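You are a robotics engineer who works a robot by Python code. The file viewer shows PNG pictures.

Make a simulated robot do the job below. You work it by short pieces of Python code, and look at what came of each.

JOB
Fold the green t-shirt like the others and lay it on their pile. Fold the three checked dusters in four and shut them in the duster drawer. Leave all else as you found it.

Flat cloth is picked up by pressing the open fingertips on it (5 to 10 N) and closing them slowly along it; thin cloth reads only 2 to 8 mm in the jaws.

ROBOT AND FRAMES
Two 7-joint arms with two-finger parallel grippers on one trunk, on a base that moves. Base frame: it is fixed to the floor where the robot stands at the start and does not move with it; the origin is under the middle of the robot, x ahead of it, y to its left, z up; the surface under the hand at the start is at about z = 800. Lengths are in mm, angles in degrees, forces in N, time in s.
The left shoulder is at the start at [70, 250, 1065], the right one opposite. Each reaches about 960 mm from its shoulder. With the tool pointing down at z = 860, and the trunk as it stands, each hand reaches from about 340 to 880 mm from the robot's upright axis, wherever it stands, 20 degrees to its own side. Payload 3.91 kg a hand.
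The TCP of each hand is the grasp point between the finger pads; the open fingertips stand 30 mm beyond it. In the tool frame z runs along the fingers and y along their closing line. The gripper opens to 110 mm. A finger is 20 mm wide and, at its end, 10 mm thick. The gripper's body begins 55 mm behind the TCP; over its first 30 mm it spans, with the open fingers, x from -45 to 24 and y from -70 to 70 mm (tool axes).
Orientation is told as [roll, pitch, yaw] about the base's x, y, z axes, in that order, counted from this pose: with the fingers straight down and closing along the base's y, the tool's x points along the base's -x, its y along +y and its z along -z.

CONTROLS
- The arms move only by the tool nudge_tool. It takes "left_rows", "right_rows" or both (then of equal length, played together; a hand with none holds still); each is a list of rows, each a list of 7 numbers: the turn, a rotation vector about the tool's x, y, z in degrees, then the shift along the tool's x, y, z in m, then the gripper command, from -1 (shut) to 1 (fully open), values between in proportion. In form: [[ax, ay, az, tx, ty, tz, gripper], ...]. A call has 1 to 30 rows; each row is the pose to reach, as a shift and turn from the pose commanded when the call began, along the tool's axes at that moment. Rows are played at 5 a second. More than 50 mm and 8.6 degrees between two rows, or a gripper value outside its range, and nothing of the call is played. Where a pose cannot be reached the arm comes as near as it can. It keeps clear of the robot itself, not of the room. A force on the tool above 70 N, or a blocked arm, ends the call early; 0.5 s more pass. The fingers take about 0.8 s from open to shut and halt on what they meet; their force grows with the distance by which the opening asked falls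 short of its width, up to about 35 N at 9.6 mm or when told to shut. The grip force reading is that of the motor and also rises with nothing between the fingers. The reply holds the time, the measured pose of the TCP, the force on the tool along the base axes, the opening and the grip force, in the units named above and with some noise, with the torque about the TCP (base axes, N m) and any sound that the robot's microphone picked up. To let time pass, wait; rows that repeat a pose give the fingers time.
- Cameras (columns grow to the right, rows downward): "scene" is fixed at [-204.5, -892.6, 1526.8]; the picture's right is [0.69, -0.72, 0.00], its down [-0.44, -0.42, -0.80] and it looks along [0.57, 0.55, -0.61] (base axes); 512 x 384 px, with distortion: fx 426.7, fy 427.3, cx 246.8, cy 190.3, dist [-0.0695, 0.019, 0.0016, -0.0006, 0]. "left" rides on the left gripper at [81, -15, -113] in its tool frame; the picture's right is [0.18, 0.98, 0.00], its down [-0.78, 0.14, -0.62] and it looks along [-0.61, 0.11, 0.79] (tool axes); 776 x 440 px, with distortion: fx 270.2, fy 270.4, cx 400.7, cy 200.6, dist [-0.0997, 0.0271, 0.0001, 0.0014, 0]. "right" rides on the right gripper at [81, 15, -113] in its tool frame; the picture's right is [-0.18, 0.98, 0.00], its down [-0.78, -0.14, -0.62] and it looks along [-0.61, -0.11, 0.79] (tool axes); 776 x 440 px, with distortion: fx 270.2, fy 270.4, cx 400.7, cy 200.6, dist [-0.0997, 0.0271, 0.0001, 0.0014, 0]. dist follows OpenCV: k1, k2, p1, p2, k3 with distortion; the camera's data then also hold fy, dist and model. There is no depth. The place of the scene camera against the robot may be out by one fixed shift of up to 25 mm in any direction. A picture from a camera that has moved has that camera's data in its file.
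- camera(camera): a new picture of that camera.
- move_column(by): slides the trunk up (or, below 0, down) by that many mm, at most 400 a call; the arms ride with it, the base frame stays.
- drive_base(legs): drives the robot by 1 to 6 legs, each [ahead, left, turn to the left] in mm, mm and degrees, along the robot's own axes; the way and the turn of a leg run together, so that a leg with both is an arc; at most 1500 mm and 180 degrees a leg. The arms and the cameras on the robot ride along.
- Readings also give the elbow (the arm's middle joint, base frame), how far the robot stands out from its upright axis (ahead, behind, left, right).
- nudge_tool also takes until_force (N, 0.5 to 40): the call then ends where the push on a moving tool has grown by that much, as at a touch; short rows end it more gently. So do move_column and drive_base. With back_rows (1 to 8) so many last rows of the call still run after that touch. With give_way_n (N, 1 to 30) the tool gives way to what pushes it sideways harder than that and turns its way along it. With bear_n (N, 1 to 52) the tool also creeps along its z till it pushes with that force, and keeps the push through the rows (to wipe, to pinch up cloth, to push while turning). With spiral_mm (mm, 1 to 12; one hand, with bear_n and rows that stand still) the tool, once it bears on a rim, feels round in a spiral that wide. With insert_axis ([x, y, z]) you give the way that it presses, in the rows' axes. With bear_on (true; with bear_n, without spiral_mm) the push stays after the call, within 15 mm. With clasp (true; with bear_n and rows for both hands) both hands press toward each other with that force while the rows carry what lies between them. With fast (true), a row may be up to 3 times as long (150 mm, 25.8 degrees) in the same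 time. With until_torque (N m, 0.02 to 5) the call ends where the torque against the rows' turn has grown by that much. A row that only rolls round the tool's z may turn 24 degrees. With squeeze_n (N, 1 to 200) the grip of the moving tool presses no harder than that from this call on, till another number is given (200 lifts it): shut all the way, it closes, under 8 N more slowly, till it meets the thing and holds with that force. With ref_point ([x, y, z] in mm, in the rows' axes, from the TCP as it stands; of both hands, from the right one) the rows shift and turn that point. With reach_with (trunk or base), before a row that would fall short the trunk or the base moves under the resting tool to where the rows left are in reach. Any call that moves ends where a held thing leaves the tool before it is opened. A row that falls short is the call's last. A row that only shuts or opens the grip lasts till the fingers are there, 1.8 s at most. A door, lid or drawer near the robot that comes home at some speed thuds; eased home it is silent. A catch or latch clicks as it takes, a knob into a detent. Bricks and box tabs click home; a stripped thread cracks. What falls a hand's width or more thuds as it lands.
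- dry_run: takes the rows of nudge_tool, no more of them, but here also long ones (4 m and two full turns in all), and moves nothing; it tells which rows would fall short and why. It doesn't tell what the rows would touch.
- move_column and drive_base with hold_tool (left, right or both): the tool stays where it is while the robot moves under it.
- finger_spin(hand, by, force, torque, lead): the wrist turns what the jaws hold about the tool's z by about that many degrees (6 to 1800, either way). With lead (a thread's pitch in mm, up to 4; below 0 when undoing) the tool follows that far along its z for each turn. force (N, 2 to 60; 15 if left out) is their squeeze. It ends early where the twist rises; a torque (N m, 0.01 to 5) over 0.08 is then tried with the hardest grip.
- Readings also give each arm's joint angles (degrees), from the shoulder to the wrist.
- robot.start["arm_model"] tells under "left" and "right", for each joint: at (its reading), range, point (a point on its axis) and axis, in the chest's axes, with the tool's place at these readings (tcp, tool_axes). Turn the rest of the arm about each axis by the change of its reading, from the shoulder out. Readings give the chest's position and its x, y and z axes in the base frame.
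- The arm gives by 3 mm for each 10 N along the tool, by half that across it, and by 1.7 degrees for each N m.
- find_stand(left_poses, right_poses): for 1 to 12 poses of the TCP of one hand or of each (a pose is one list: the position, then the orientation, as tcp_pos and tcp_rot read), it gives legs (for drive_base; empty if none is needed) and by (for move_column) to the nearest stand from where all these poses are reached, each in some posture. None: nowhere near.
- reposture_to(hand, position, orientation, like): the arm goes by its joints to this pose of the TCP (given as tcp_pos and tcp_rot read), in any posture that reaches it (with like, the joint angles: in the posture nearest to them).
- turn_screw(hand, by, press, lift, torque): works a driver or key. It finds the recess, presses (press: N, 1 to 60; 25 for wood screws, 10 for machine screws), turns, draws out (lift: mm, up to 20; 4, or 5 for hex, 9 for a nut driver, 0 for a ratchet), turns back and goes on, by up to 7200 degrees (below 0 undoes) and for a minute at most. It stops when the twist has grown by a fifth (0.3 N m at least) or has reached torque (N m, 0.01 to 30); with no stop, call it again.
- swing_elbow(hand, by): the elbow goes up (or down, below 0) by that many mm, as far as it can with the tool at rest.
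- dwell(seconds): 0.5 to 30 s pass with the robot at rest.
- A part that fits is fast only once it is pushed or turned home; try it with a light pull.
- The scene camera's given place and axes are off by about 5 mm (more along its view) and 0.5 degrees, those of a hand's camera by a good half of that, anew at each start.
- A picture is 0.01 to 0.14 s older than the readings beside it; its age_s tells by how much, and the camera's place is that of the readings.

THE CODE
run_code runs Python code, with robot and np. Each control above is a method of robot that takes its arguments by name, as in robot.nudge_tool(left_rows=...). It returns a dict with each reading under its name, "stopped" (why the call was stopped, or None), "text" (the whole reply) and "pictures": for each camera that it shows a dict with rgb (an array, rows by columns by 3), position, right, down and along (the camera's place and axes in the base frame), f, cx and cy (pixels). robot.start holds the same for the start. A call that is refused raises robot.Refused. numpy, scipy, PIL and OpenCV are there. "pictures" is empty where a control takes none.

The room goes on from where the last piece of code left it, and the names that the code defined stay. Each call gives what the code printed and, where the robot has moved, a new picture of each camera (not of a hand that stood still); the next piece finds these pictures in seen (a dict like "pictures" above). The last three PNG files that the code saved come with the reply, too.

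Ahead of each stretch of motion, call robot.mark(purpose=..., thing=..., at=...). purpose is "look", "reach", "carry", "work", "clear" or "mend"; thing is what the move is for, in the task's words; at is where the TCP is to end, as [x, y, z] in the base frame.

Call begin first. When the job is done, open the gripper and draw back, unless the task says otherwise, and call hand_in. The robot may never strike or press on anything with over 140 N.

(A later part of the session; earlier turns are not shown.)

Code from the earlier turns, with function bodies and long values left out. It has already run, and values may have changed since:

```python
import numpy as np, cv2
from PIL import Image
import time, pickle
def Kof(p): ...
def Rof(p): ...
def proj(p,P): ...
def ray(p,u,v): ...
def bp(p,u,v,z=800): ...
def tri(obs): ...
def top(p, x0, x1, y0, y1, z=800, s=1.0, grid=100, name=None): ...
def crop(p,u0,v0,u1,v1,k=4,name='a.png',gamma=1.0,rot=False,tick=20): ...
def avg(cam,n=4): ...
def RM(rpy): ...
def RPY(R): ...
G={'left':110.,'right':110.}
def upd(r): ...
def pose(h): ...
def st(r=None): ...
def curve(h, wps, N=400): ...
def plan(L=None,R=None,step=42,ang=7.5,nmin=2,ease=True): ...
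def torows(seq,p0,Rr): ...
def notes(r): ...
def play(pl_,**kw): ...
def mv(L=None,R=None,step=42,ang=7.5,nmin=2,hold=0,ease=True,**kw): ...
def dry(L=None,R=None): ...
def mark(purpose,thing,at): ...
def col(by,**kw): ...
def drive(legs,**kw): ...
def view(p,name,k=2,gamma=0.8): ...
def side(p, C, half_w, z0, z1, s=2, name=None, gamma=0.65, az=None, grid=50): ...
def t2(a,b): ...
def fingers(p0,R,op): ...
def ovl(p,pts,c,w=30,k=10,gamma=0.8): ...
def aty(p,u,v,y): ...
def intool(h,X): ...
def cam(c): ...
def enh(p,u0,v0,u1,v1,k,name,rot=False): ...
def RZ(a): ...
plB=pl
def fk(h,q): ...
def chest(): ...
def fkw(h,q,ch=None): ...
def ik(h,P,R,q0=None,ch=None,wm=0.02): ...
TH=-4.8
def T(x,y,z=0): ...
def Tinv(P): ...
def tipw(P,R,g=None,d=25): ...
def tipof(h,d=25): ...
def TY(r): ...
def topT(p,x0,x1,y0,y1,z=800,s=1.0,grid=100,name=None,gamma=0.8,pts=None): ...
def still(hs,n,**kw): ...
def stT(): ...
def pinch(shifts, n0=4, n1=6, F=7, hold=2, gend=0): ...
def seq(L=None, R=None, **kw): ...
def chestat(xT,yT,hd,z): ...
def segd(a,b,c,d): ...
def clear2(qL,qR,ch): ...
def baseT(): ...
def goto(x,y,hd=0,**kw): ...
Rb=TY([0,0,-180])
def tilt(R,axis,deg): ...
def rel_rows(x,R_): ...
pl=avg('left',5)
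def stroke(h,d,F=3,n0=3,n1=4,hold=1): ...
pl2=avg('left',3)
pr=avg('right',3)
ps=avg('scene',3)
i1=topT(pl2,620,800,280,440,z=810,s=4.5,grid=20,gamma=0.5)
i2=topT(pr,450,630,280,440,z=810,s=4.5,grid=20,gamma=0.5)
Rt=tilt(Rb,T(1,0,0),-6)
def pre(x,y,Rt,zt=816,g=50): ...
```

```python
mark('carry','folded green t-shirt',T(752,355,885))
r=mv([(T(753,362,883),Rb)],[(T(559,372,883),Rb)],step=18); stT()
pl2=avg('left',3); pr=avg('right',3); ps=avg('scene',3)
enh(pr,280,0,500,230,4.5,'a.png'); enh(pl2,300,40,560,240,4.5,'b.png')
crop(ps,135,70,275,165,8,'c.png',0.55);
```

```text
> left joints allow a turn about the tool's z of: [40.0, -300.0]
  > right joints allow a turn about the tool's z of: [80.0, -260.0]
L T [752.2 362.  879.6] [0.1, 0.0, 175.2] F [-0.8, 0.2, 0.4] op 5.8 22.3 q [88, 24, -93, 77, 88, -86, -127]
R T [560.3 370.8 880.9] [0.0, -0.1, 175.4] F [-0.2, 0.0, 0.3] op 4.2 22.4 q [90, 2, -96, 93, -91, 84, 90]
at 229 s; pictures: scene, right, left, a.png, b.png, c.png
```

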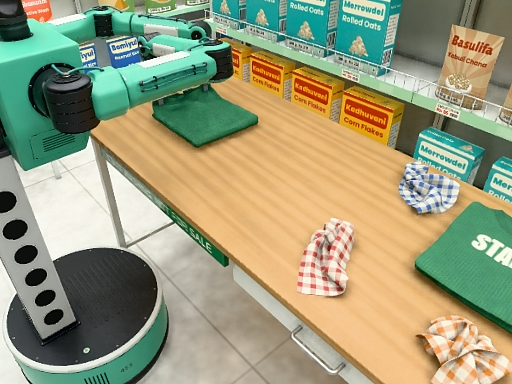

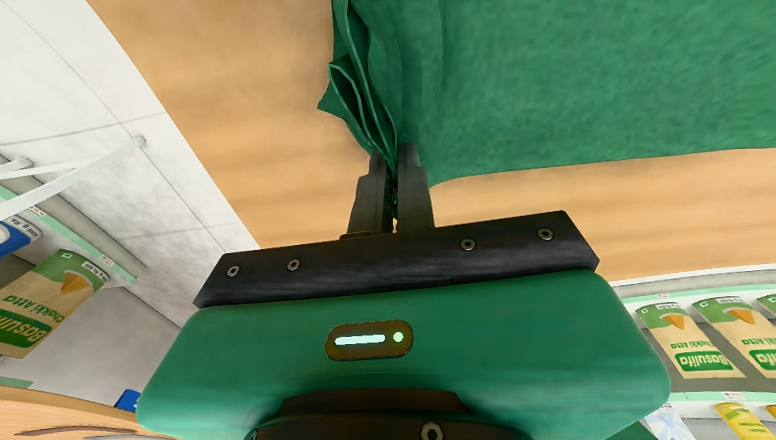

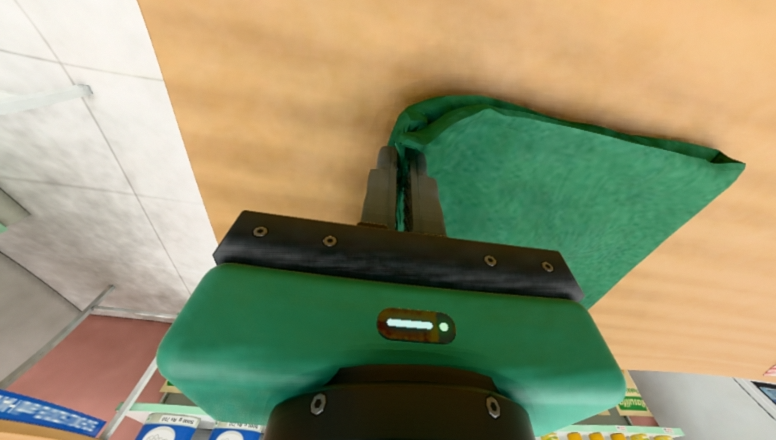

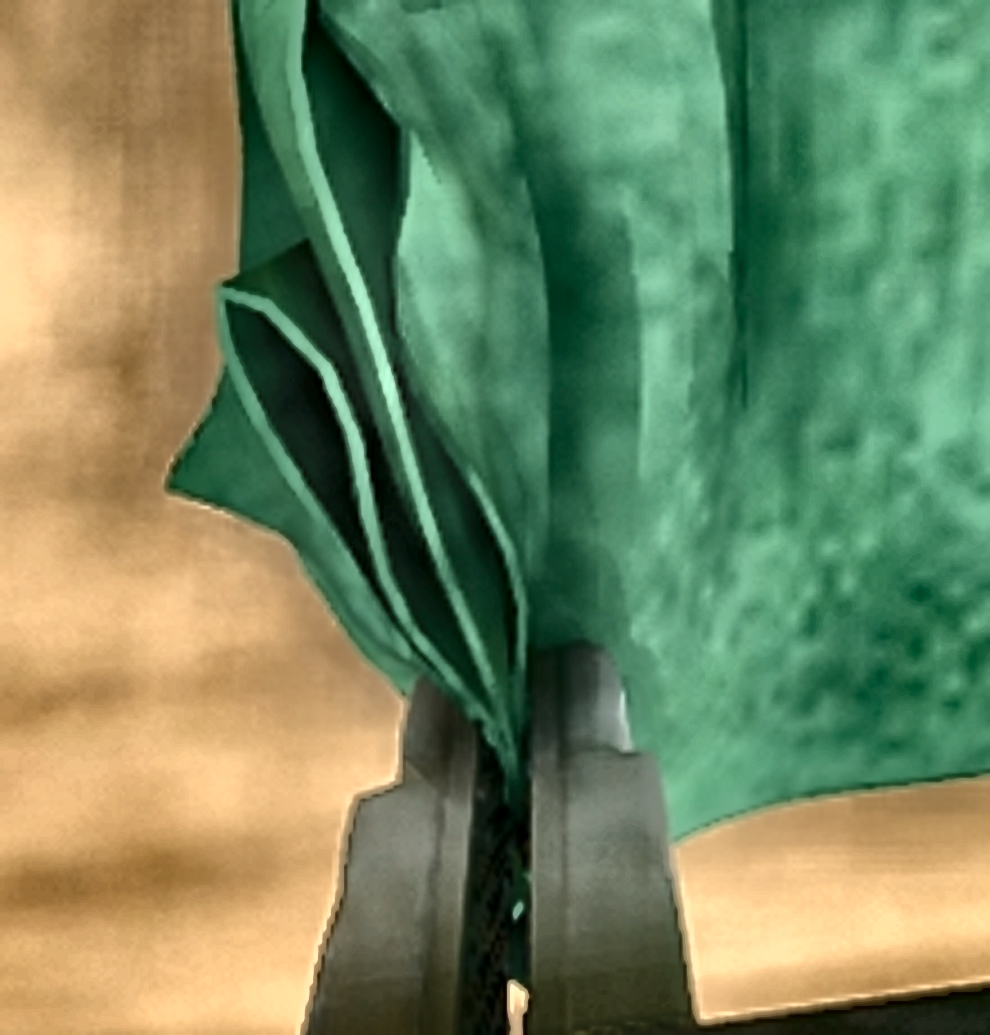

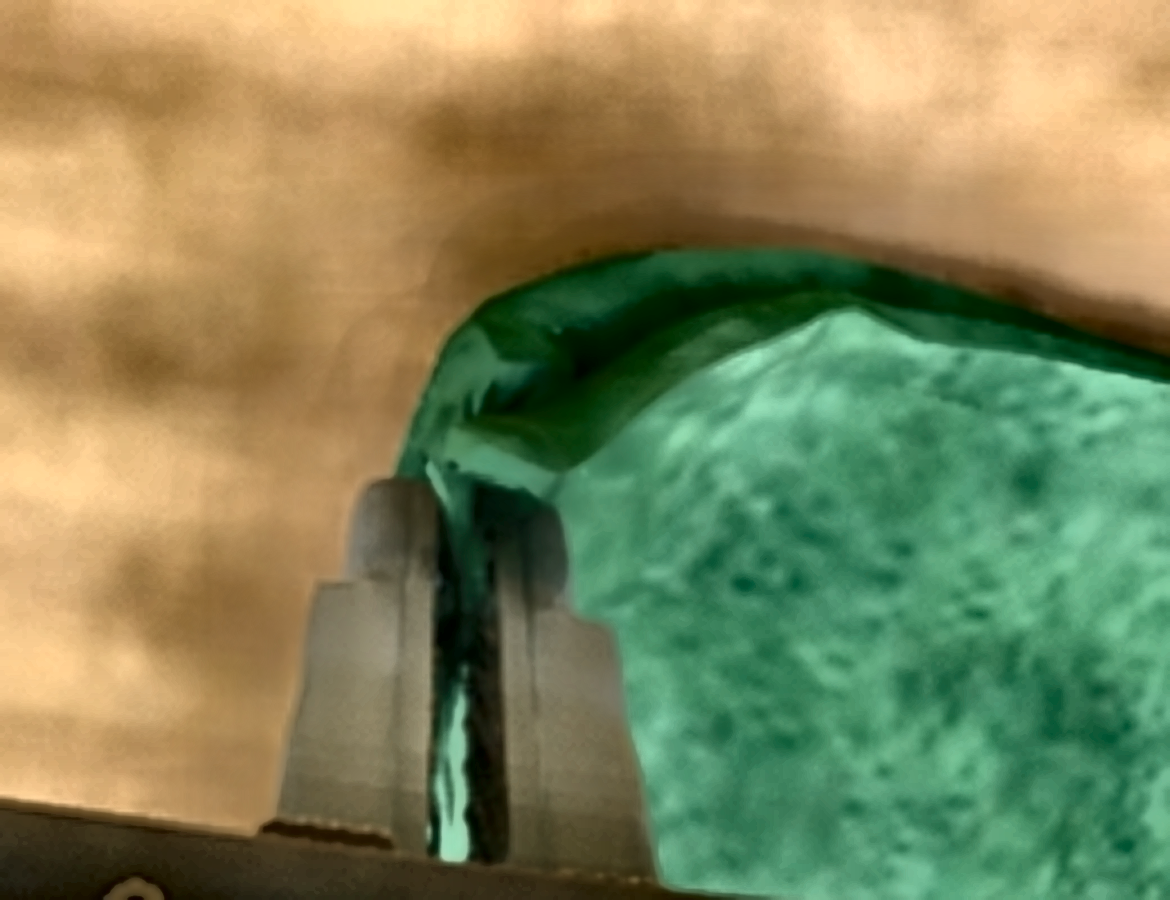

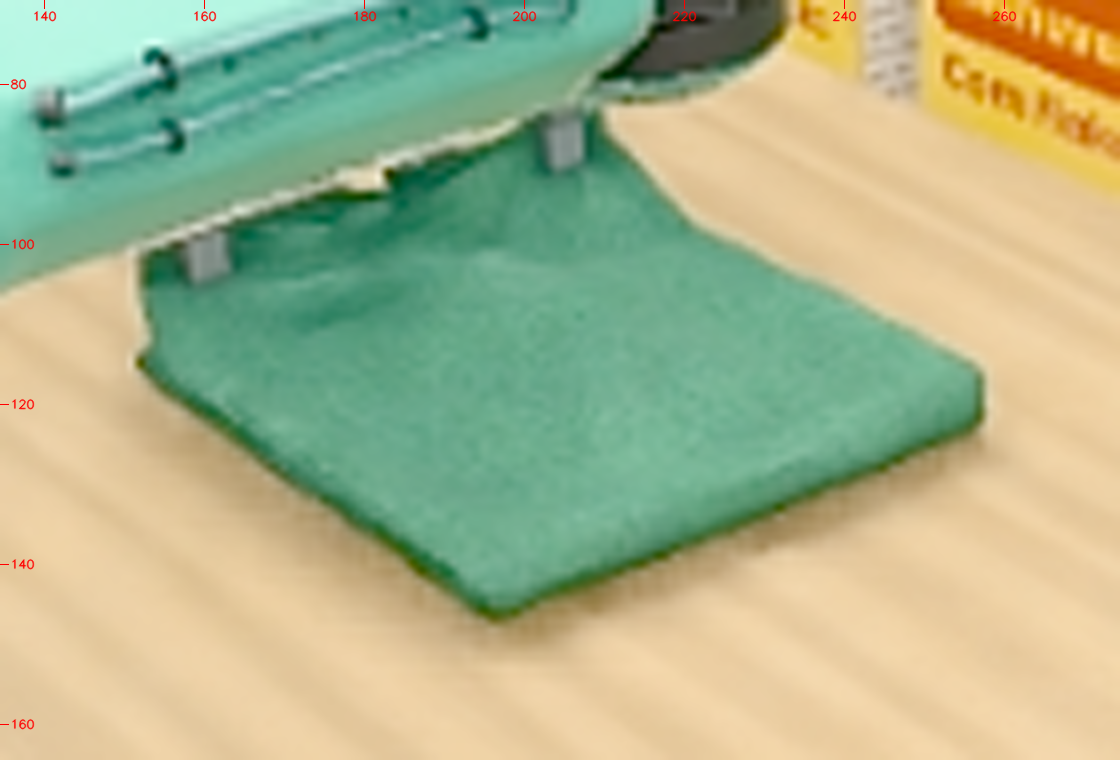

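```python
mark('mend','folded green t-shirt near shoulder',T(562,385,836))
r=seq(R=[(T(560,371,866),Rb,0),(T(560,371,848),Rb,0),(T(560,378,846),Rb,24),(T(560,386,846),Rb,44),(T(560,392,852),Rb,56),(T(561,392,872),Rb,58),(T(562,388,890),Rb,58)]); stT()
pr=avg('right',3)
topT(pr,480,640,300,450,z=805,s=5,grid=20,gamma=0.5,name='a.png'); enh(pr,280,0,500,230,4.5,'b.png')
```

```text
> right joints allow a turn about the tool's z of: [80.0, -260.0]
L T [752.4 362.3 879.3] [0.1, 0.0, 175.2] F [-0.3, 0.7, -1.1] op 5.8 21.9 q [88, 24, -93, 77, 88, -86, -127]
R T [562.7 388.5 887.8] [-0.1, -0.2, 175.3] F [0.1, 0.0, 0.2] op 57.9 0.0 q [90, 0, -95, 90, -90, 84, 90]
at 231 s; pictures: scene, right, a.png, b.png
```

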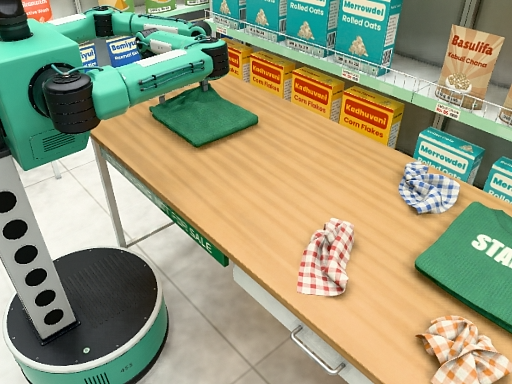

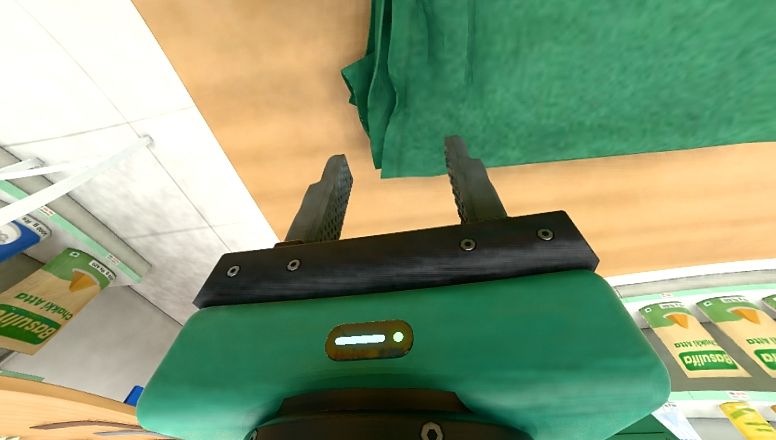

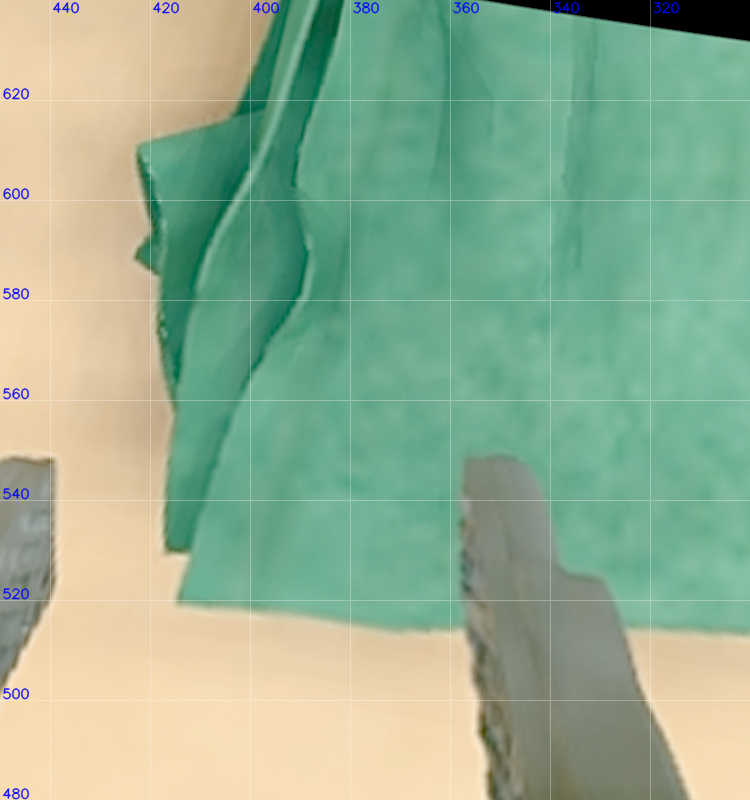

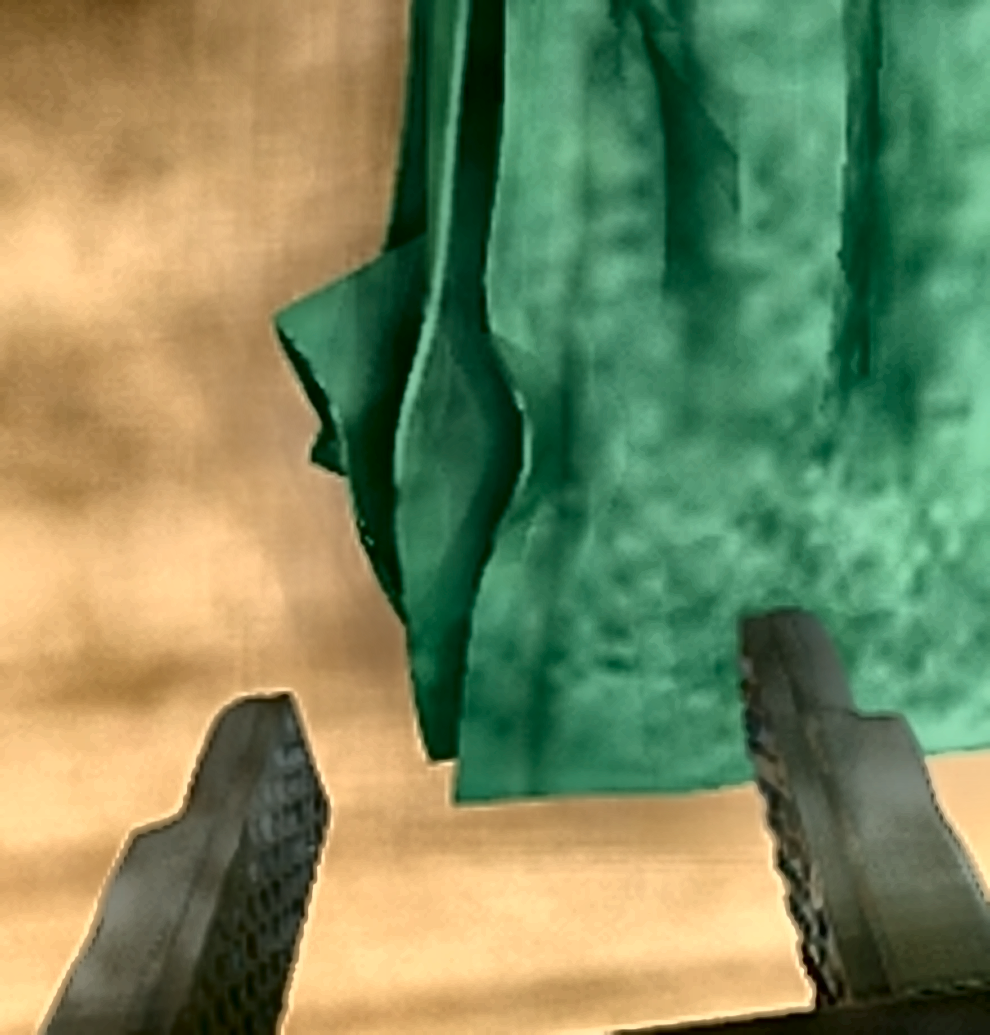

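```python
def scoop(spec,F=7,n0=5,n1=8,hold=4):
    # spec: hand -> (tilt axis in base, step height h, base shift of the tip centre while closing)
    a={}
    for h,(ax,hh,d) in spec.items():
        p0,R=pose(h); g0=G[h]; tip0=p0+R[:,2]*30; ax=np.array(ax,float); ax/=np.linalg.norm(ax)
        th=lambda g: np.degrees(np.arcsin(min(hh/(g+10),0.29)))
        rows=[[0,0,0,0,0,0,g0/55-1]]*n0
        for i in range(1,n1+1):
            f=i/n1; g=g0*(1-f); Rn=tilt(R,ax,th(g)-th(g0)); pn=tip0+np.array(d)*f-Rn[:,2]*30
            rows+=torows([(pn,Rn,g)],p0,R)
        rows+=[rows[-1]]*hold; a[h+'_rows']=rows; G[h]=0
    r=upd(robot.nudge_tool(**a,bear_n=F)); notes(r)
    if r['stopped']: print('STOPPED',r['stopped'])
    return r
Rt=tilt(Rb,T(-1,0,0),np.degrees(np.arcsin(8.5/70)))
r=mv(R=[pre(563,388,Rt,816,60)],step=22)
r=still(['right'],7,bear_n=8); stT()
p0,R=pose('right'); print([ (Tinv(p0+R@np.array([0,sg*35,30]))).round(1) for sg in(1,-1)])
```

```text
> right joints allow a turn about the tool's z of: [80.0, -260.0]
  > right joints allow a turn about the tool's z of: [80.0, -260.0]
L T [752.1 362.4 879.4] [0.1, 0.0, 175.2] F [0.0, -0.5, 0.1] op 5.8 21.9 q [88, 24, -93, 77, 88, -86, -127]
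R T [561.9 391.1 834.3] [6.9, 0.5, 175.1] F [0.2, 2.4, 8.6] op 59.8 0.0 q [88, -4, -101, 85, -92, 86, 90]
[array([562.1, 352.7, 808.7]), array([562.3, 422.2, 800.3])]
at 234 s; pictures: scene, right
```

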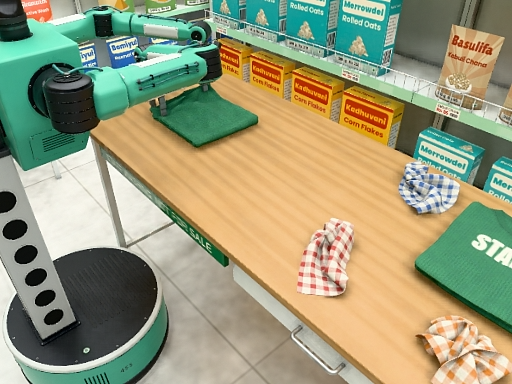

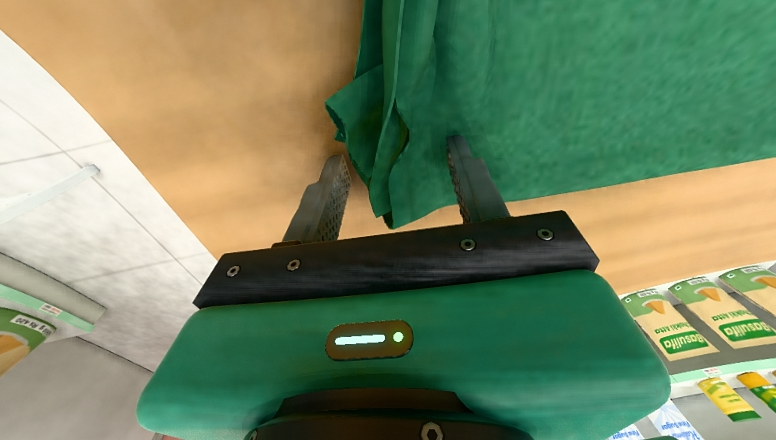

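```python
r=scoop({'right':(T(-1,0,0),8.5,T(0,-20))},F=8,n0=1,n1=8,hold=4); stT()
r=mv(R=[(T(561,368,881),Rb)],step=16,ang=5); stT()
pr=avg('right',3); ps=avg('scene',3)
enh(pr,280,0,500,230,4.5,'a.png')
crop(ps,135,70,275,165,8,'c.png',0.55);
```

```text
> right joints allow a turn about the tool's z of: [80.0, -260.0]
L T [752.1 362.3 879.6] [0.1, 0.0, 175.2] F [-0.1, 0.5, -0.2] op 5.8 21.4 q [88, 24, -93, 77, 88, -86, -127]
R T [561.7 376.3 835.7] [16.9, 0.5, 175.3] F [0.8, 2.4, 7.6] op 7.4 23.2 q [89, -8, -104, 81, -90, 93, 89]
  > right joints allow a turn about the tool's z of: [80.0, -260.0]
L T [752.4 362.1 879.5] [0.1, 0.0, 175.2] F [-0.9, 0.7, 0.1] op 5.8 21.9 q [88, 24, -93, 77, 88, -86, -127]
R T [561.4 367.8 879. ] [0.0, -0.3, 175.2] F [-0.3, -1.7, -0.7] op 6.5 20.5 q [90, 3, -96, 93, -91, 84, 90]
at 239 s; pictures: scene, right, a.png, c.png
```

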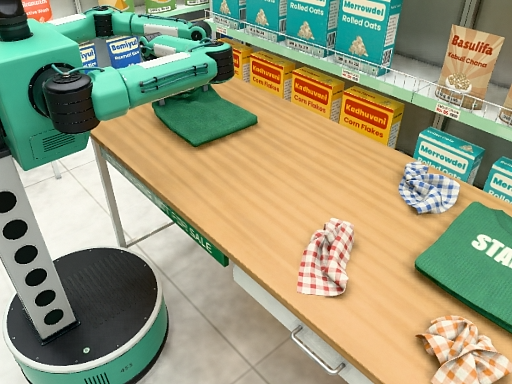

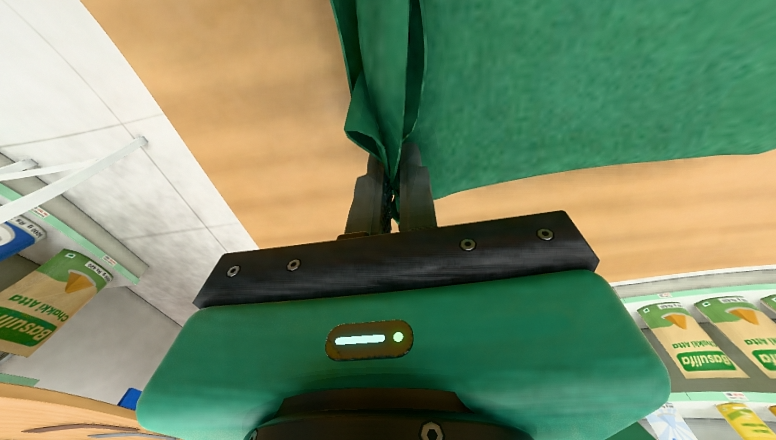

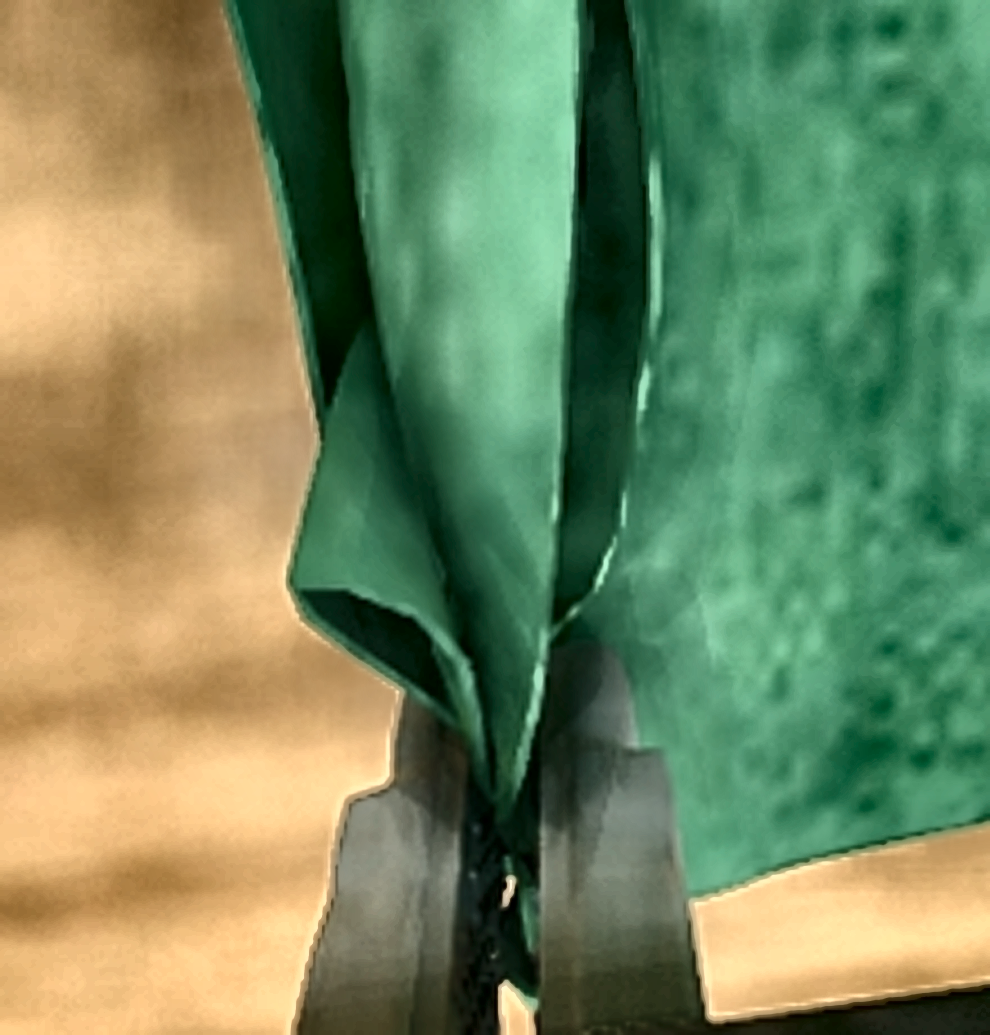

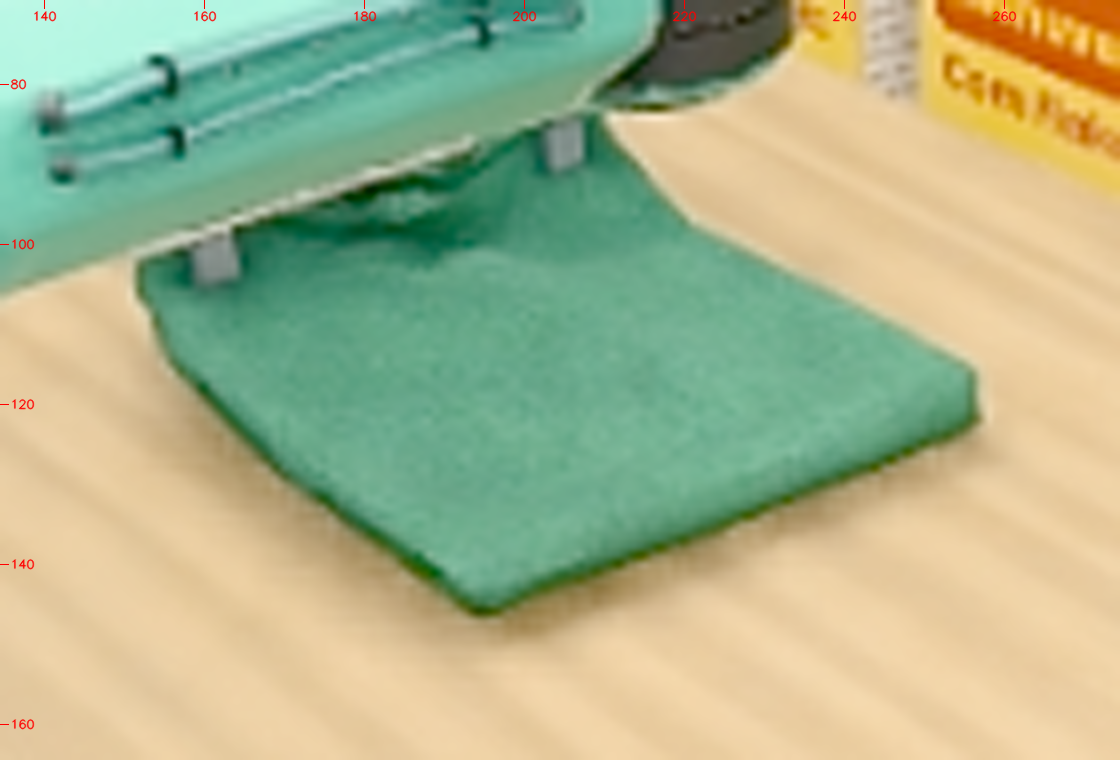

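```python
mark('carry','folded green t-shirt',T(868,-790,875))
r=mv([(T(753,320,950),Rb),(T(753,225,1035),Rb)],[(T(560,322,950),Rb),(T(560,225,1035),Rb)],step=28)
r=col(200); stT()
def pair(cx,cy,z,a,w=193,yaw0=-180):
    d=np.array([np.cos(np.radians(a)),np.sin(np.radians(a))])*w/2
    return (T(cx+d[0],cy+d[1],z),TY([0,0,yaw0+a])),(T(cx-d[0],cy-d[1],z),TY([0,0,yaw0+a]))
W=[pair(656-(656-545)*a/90,225+(244-225)*a/90,1235,a) for a in(18,36,54,72,90)]
dry([w[0] for w in W],[w[1] for w in W])
ch=chest(); qa=qb=None
for w in W:
    a=ik('left',*w[0],qa); b=ik('right',*w[1],qb); qa,qb=a[0],b[0]; print(a[:2],b[:2],clear2(qa,qb,ch))
```

```text
> left joints allow a turn about the tool's z of: [40.0, -300.0]
  > right joints allow a turn about the tool's z of: [90.0, -260.0]
L T [ 753.9  222.6 1232.8] [0.0, 0.0, 175.2] F [-0.4, -1.1, -0.3] op 5.8 21.9 q [99, 6, -88, 63, 96, -96, -123]
R T [ 560.2  223.1 1233.2] [-0.1, 0.1, 175.1] F [0.0, -0.2, -0.2] op 6.5 20.8 q [101, 23, -86, 108, -78, 94, 86]
every row is in reach
(array([ 104.,   13.,  -97.,   73.,  104.,  -91., -103.]), 0.0) (array([107.,  28., -93., 113., -74.,  89.,  67.]), 0.0) 192
(array([ 109.,   19., -101.,   84.,  108.,  -87.,  -81.]), 0.0) (array([111.,  31., -96., 116., -72.,  87.,  48.]), 0.0) 197
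(array([ 112.,   24., -103.,   95.,  110.,  -85.,  -59.]), 0.0) (array([113.,  33., -98., 117., -71.,  85.,  28.]), 0.0) 185
(array([ 115.,   29., -104.,  105.,  110.,  -83.,  -36.]), 0.0) (array([ 114.,   35., -100.,  117.,  -71.,   85.,    8.]), 0.0) 196
(array([ 117.,   32., -104.,  115.,  111.,  -81.,  -12.]), 0.0) (array([ 114.,   34., -101.,  116.,  -71.,   84.,  -11.]), 0.0) 187
at 245 s; pictures: scene, right, left
```

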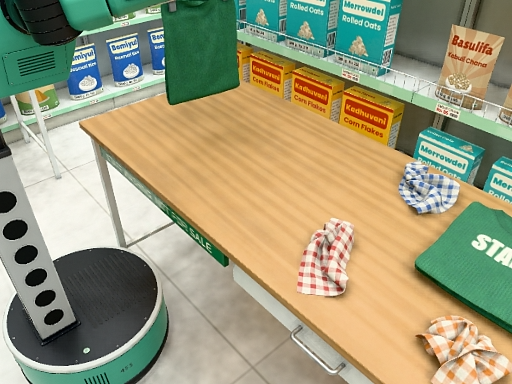

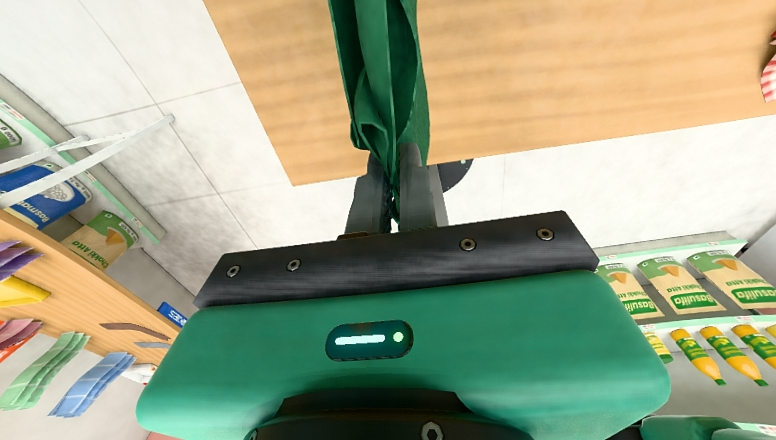

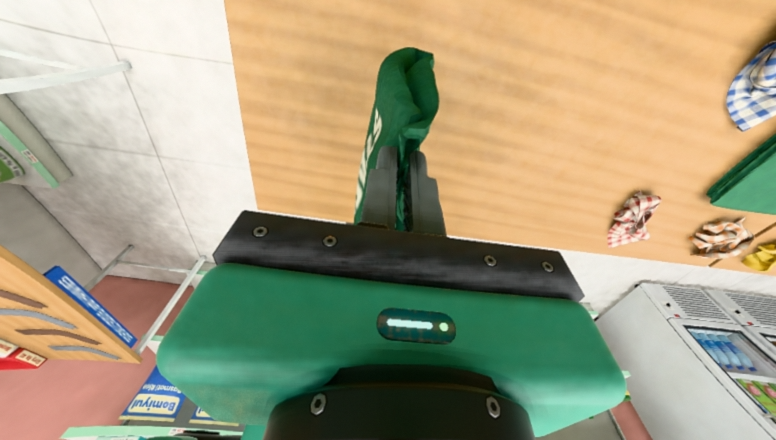

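```python
ps=avg('scene',2); pl=seen['left']
side(ps,T(657,223),220,820,1260,s=2,name='a.png',az=90+TH,grid=20)
topT(plB,250,1050,-1250,-350,z=800,s=1.2,name='b.png')
topT(pl,100,1050,-1250,-350,z=800,s=1.0,name='c.png');
```

```text
at 245 s; pictures: a.png, b.png, c.png
```

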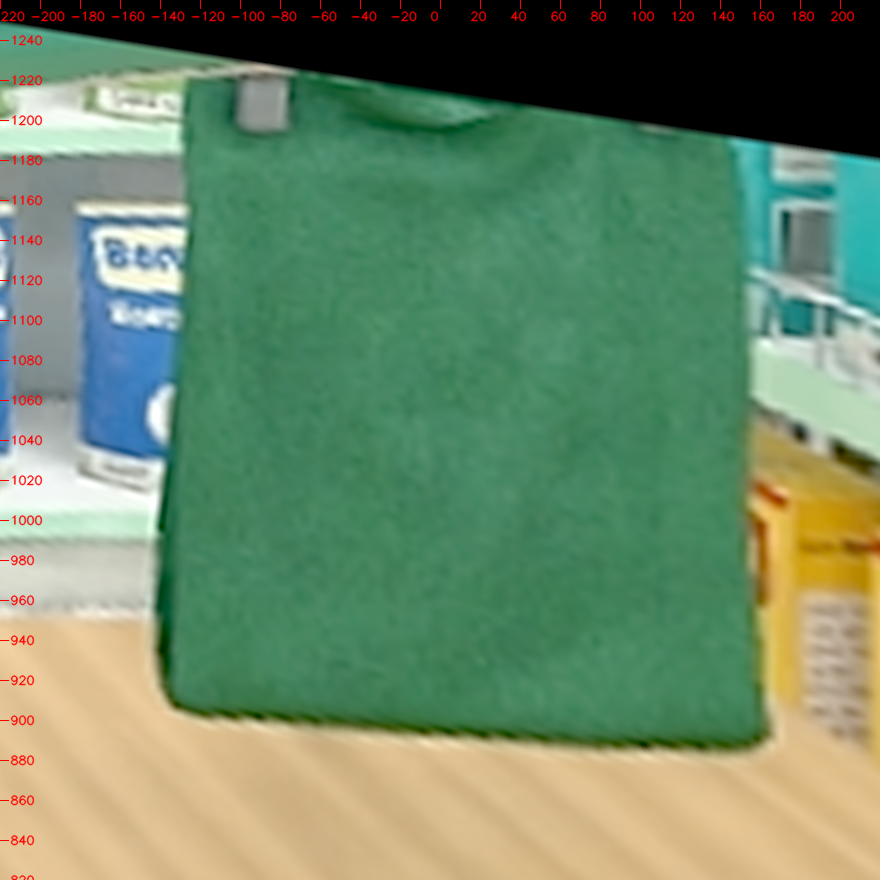

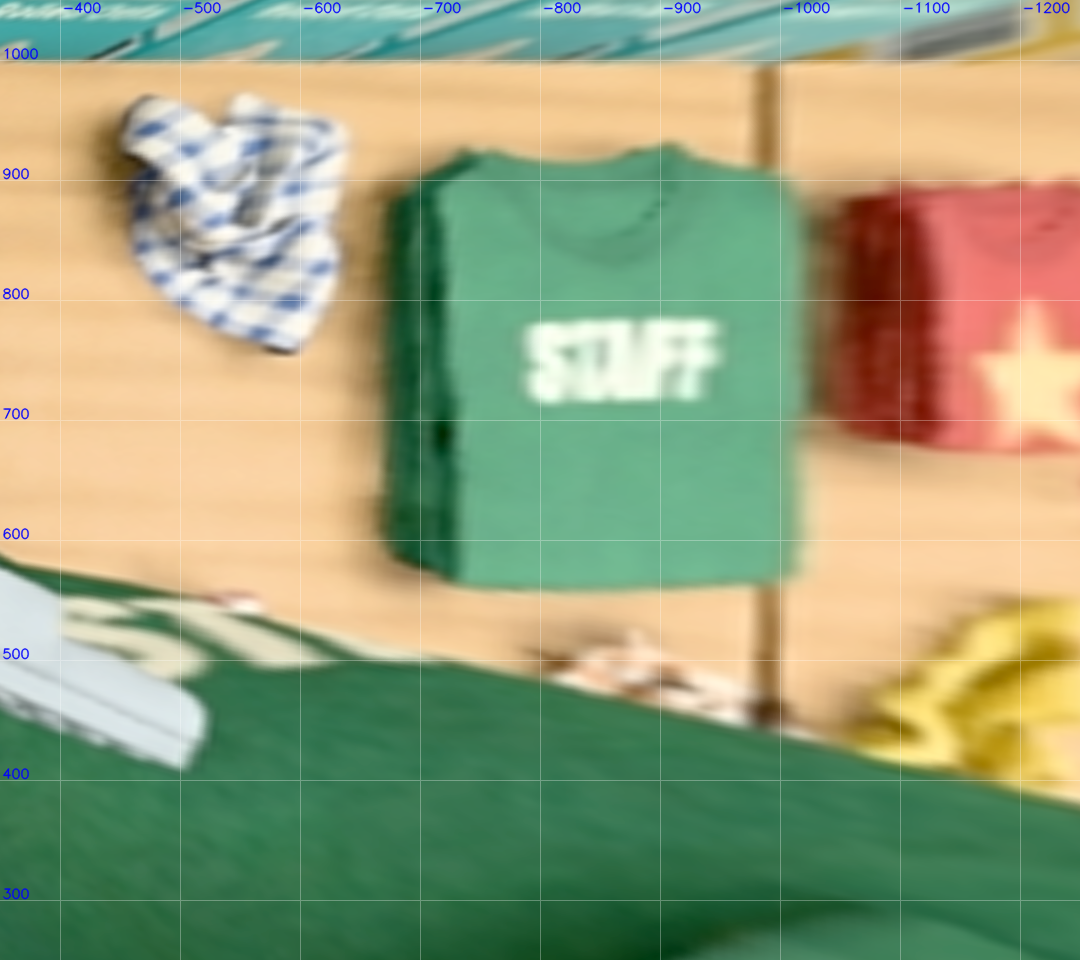

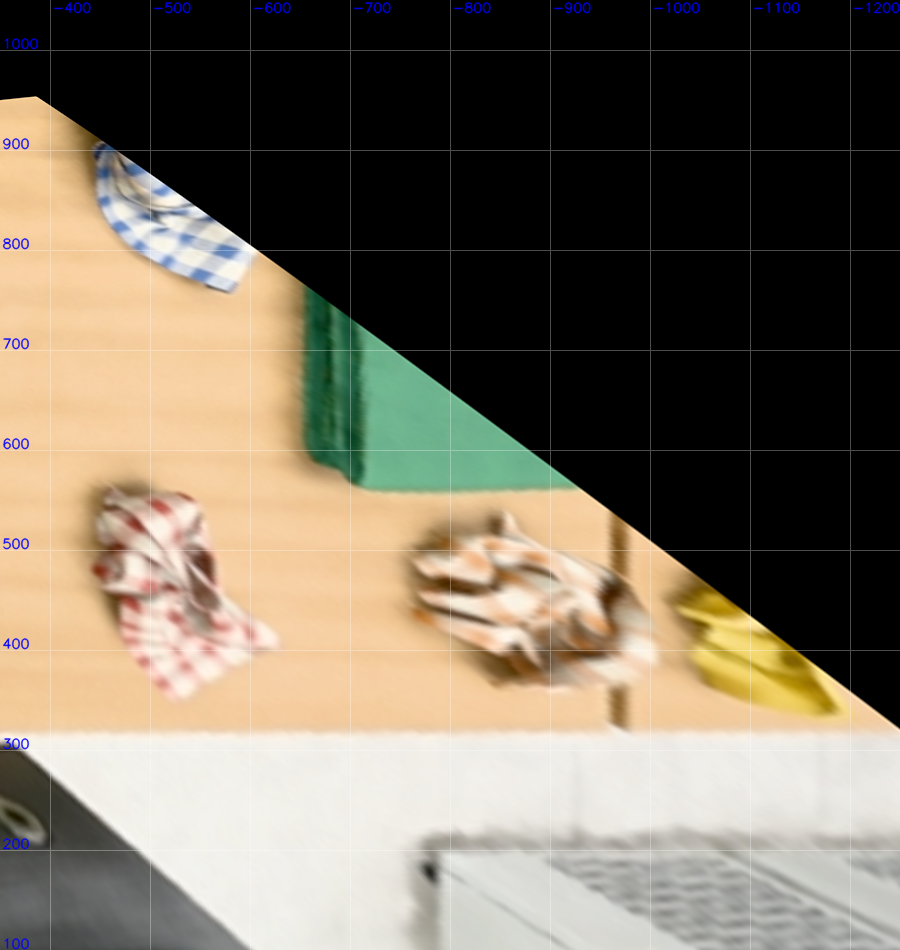

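```python
W=[pair(656-(656-545)*a/93,225+(170-225)*a/93,1235,a) for a in(18.6,37.2,55.8,74.4,93)]
r=mv([w[0] for w in W],[w[1] for w in W],step=30,ang=6.5)
goto(108,-700,-3); stT()
time.sleep(2)
pl=avg('left',2); pr=avg('right',2)
i1=topT(pl,480,980,-1020,-560,z=834,s=1.7,grid=50,gamma=0.6); i2=topT(pr,480,980,-1020,-560,z=834,s=1.7,grid=50,gamma=0.6)
Image.fromarray(np.hstack([i1,i2])).save('a.png')
```

```text
> left joints allow a turn about the tool's z of: [170.0, -210.0]
  > right joints allow a turn about the tool's z of: [190.0, -150.0]
base T [ 111.9 -695.1   -3. ]
L T [ 581.4 -701.  1237.3] [0.0, 0.3, -94.9] F [0.4, 0.4, -1.4] op 5.9 21.5 q [105, 23, -89, 111, 105, -92, 1]
R T [ 580.5 -893.3 1235.9] [0.0, 0.0, -95.3] F [-0.2, 0.4, -0.2] op 6.4 20.3 q [95, 45, -78, 119, -80, 102, -17]
at 255 s; pictures: scene, right, left, a.png
```

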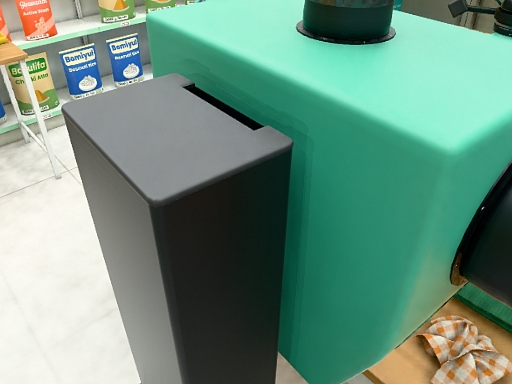

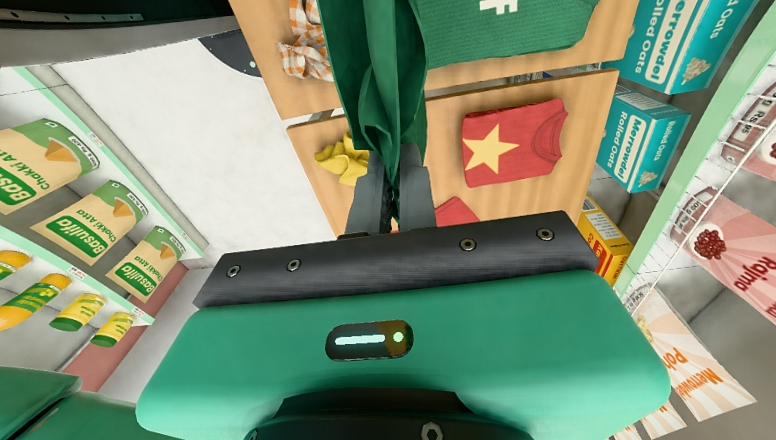

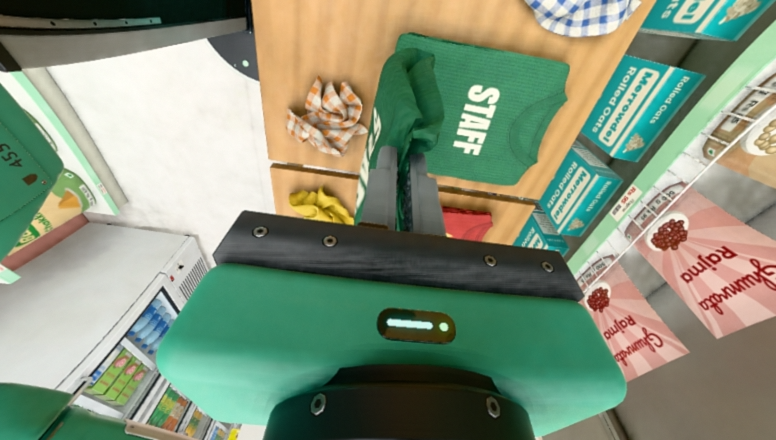

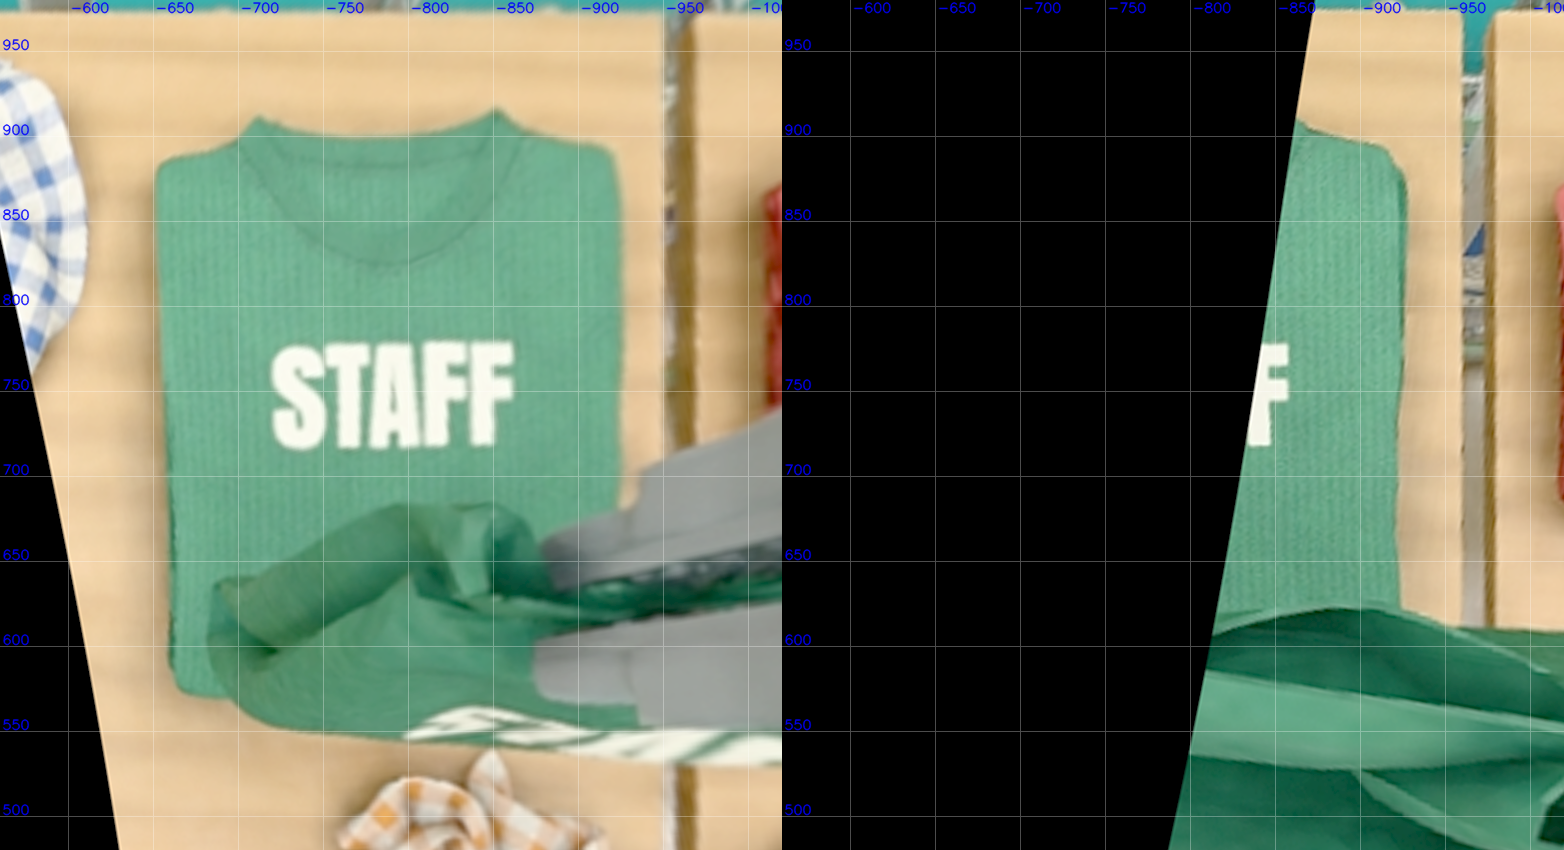

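```python
r=col(-58)
X0=575; YC=-778
def lay(dx,h): return pair(X0+dx,YC,836+h+30,90)
W=[lay(0,300),lay(45,280),lay(105,230),lay(175,160),lay(232,95)]
dry([w[0] for w in W]+[lay(287,22)[0]],[w[1] for w in W]+[lay(287,22)[1]])
```

```text
every row is in reach
at 257 s; pictures: scene, right, left
```

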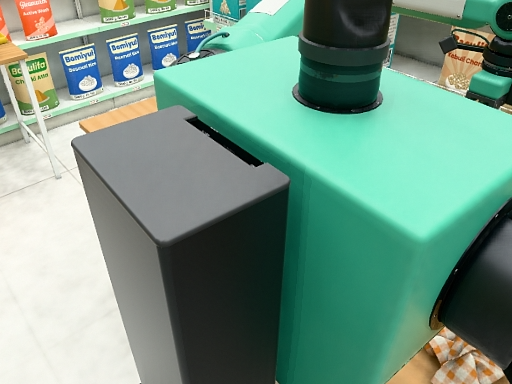

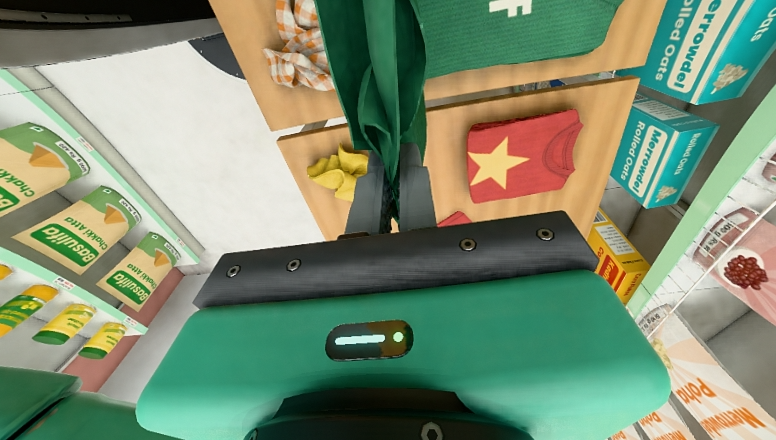

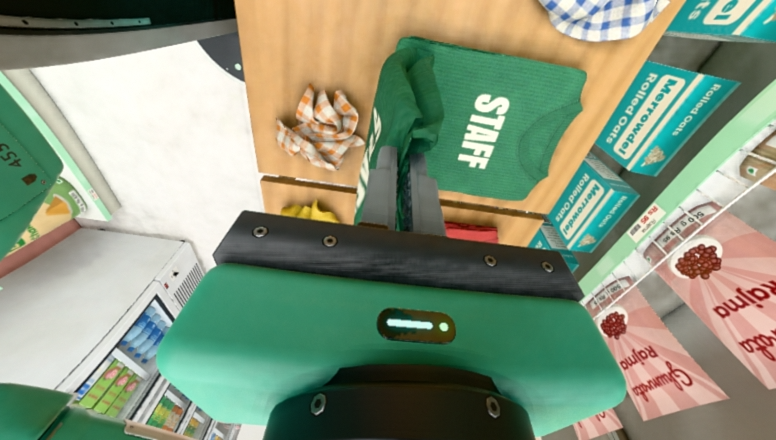

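```python
mark('carry','folded green t-shirt onto the pile',T(862,-682,888))
W=[lay(-2,307)]
r=mv([w[0] for w in W],[w[1] for w in W],step=12,hold=1)
W=[lay(4,294),lay(45,276),lay(105,228),lay(172,160),lay(228,95)]
r=mv([w[0] for w in W],[w[1] for w in W],step=24); stT()
pl=avg('left',2); pr=avg('right',2)
i1=topT(pl,480,980,-1020,-560,z=845,s=1.7,grid=50,gamma=0.6); i2=topT(pr,480,980,-1020,-560,z=845,s=1.7,grid=50,gamma=0.6)
Image.fromarray(np.hstack([i1,i2])).save('a.png')
```

```text
> left joints allow a turn about the tool's z of: [170.0, -210.0]
  > right joints allow a turn about the tool's z of: [190.0, -160.0]
  > left joints allow a turn about the tool's z of: [130.0, -200.0]
  > right joints allow a turn about the tool's z of: [220.0, -120.0]
L T [ 801.7 -680.3  962.3] [-0.1, -0.1, -94.8] F [0.1, 0.3, -0.9] op 5.9 20.8 q [86, 15, -100, 70, 90, -78, -32]
R T [ 804.  -874.3  962.2] [0.0, -0.1, -94.4] F [0.1, 1.3, -1.1] op 6.4 20.1 q [80, 25, -89, 73, -98, 84, -45]
at 262 s; pictures: scene, right, left, a.png
```

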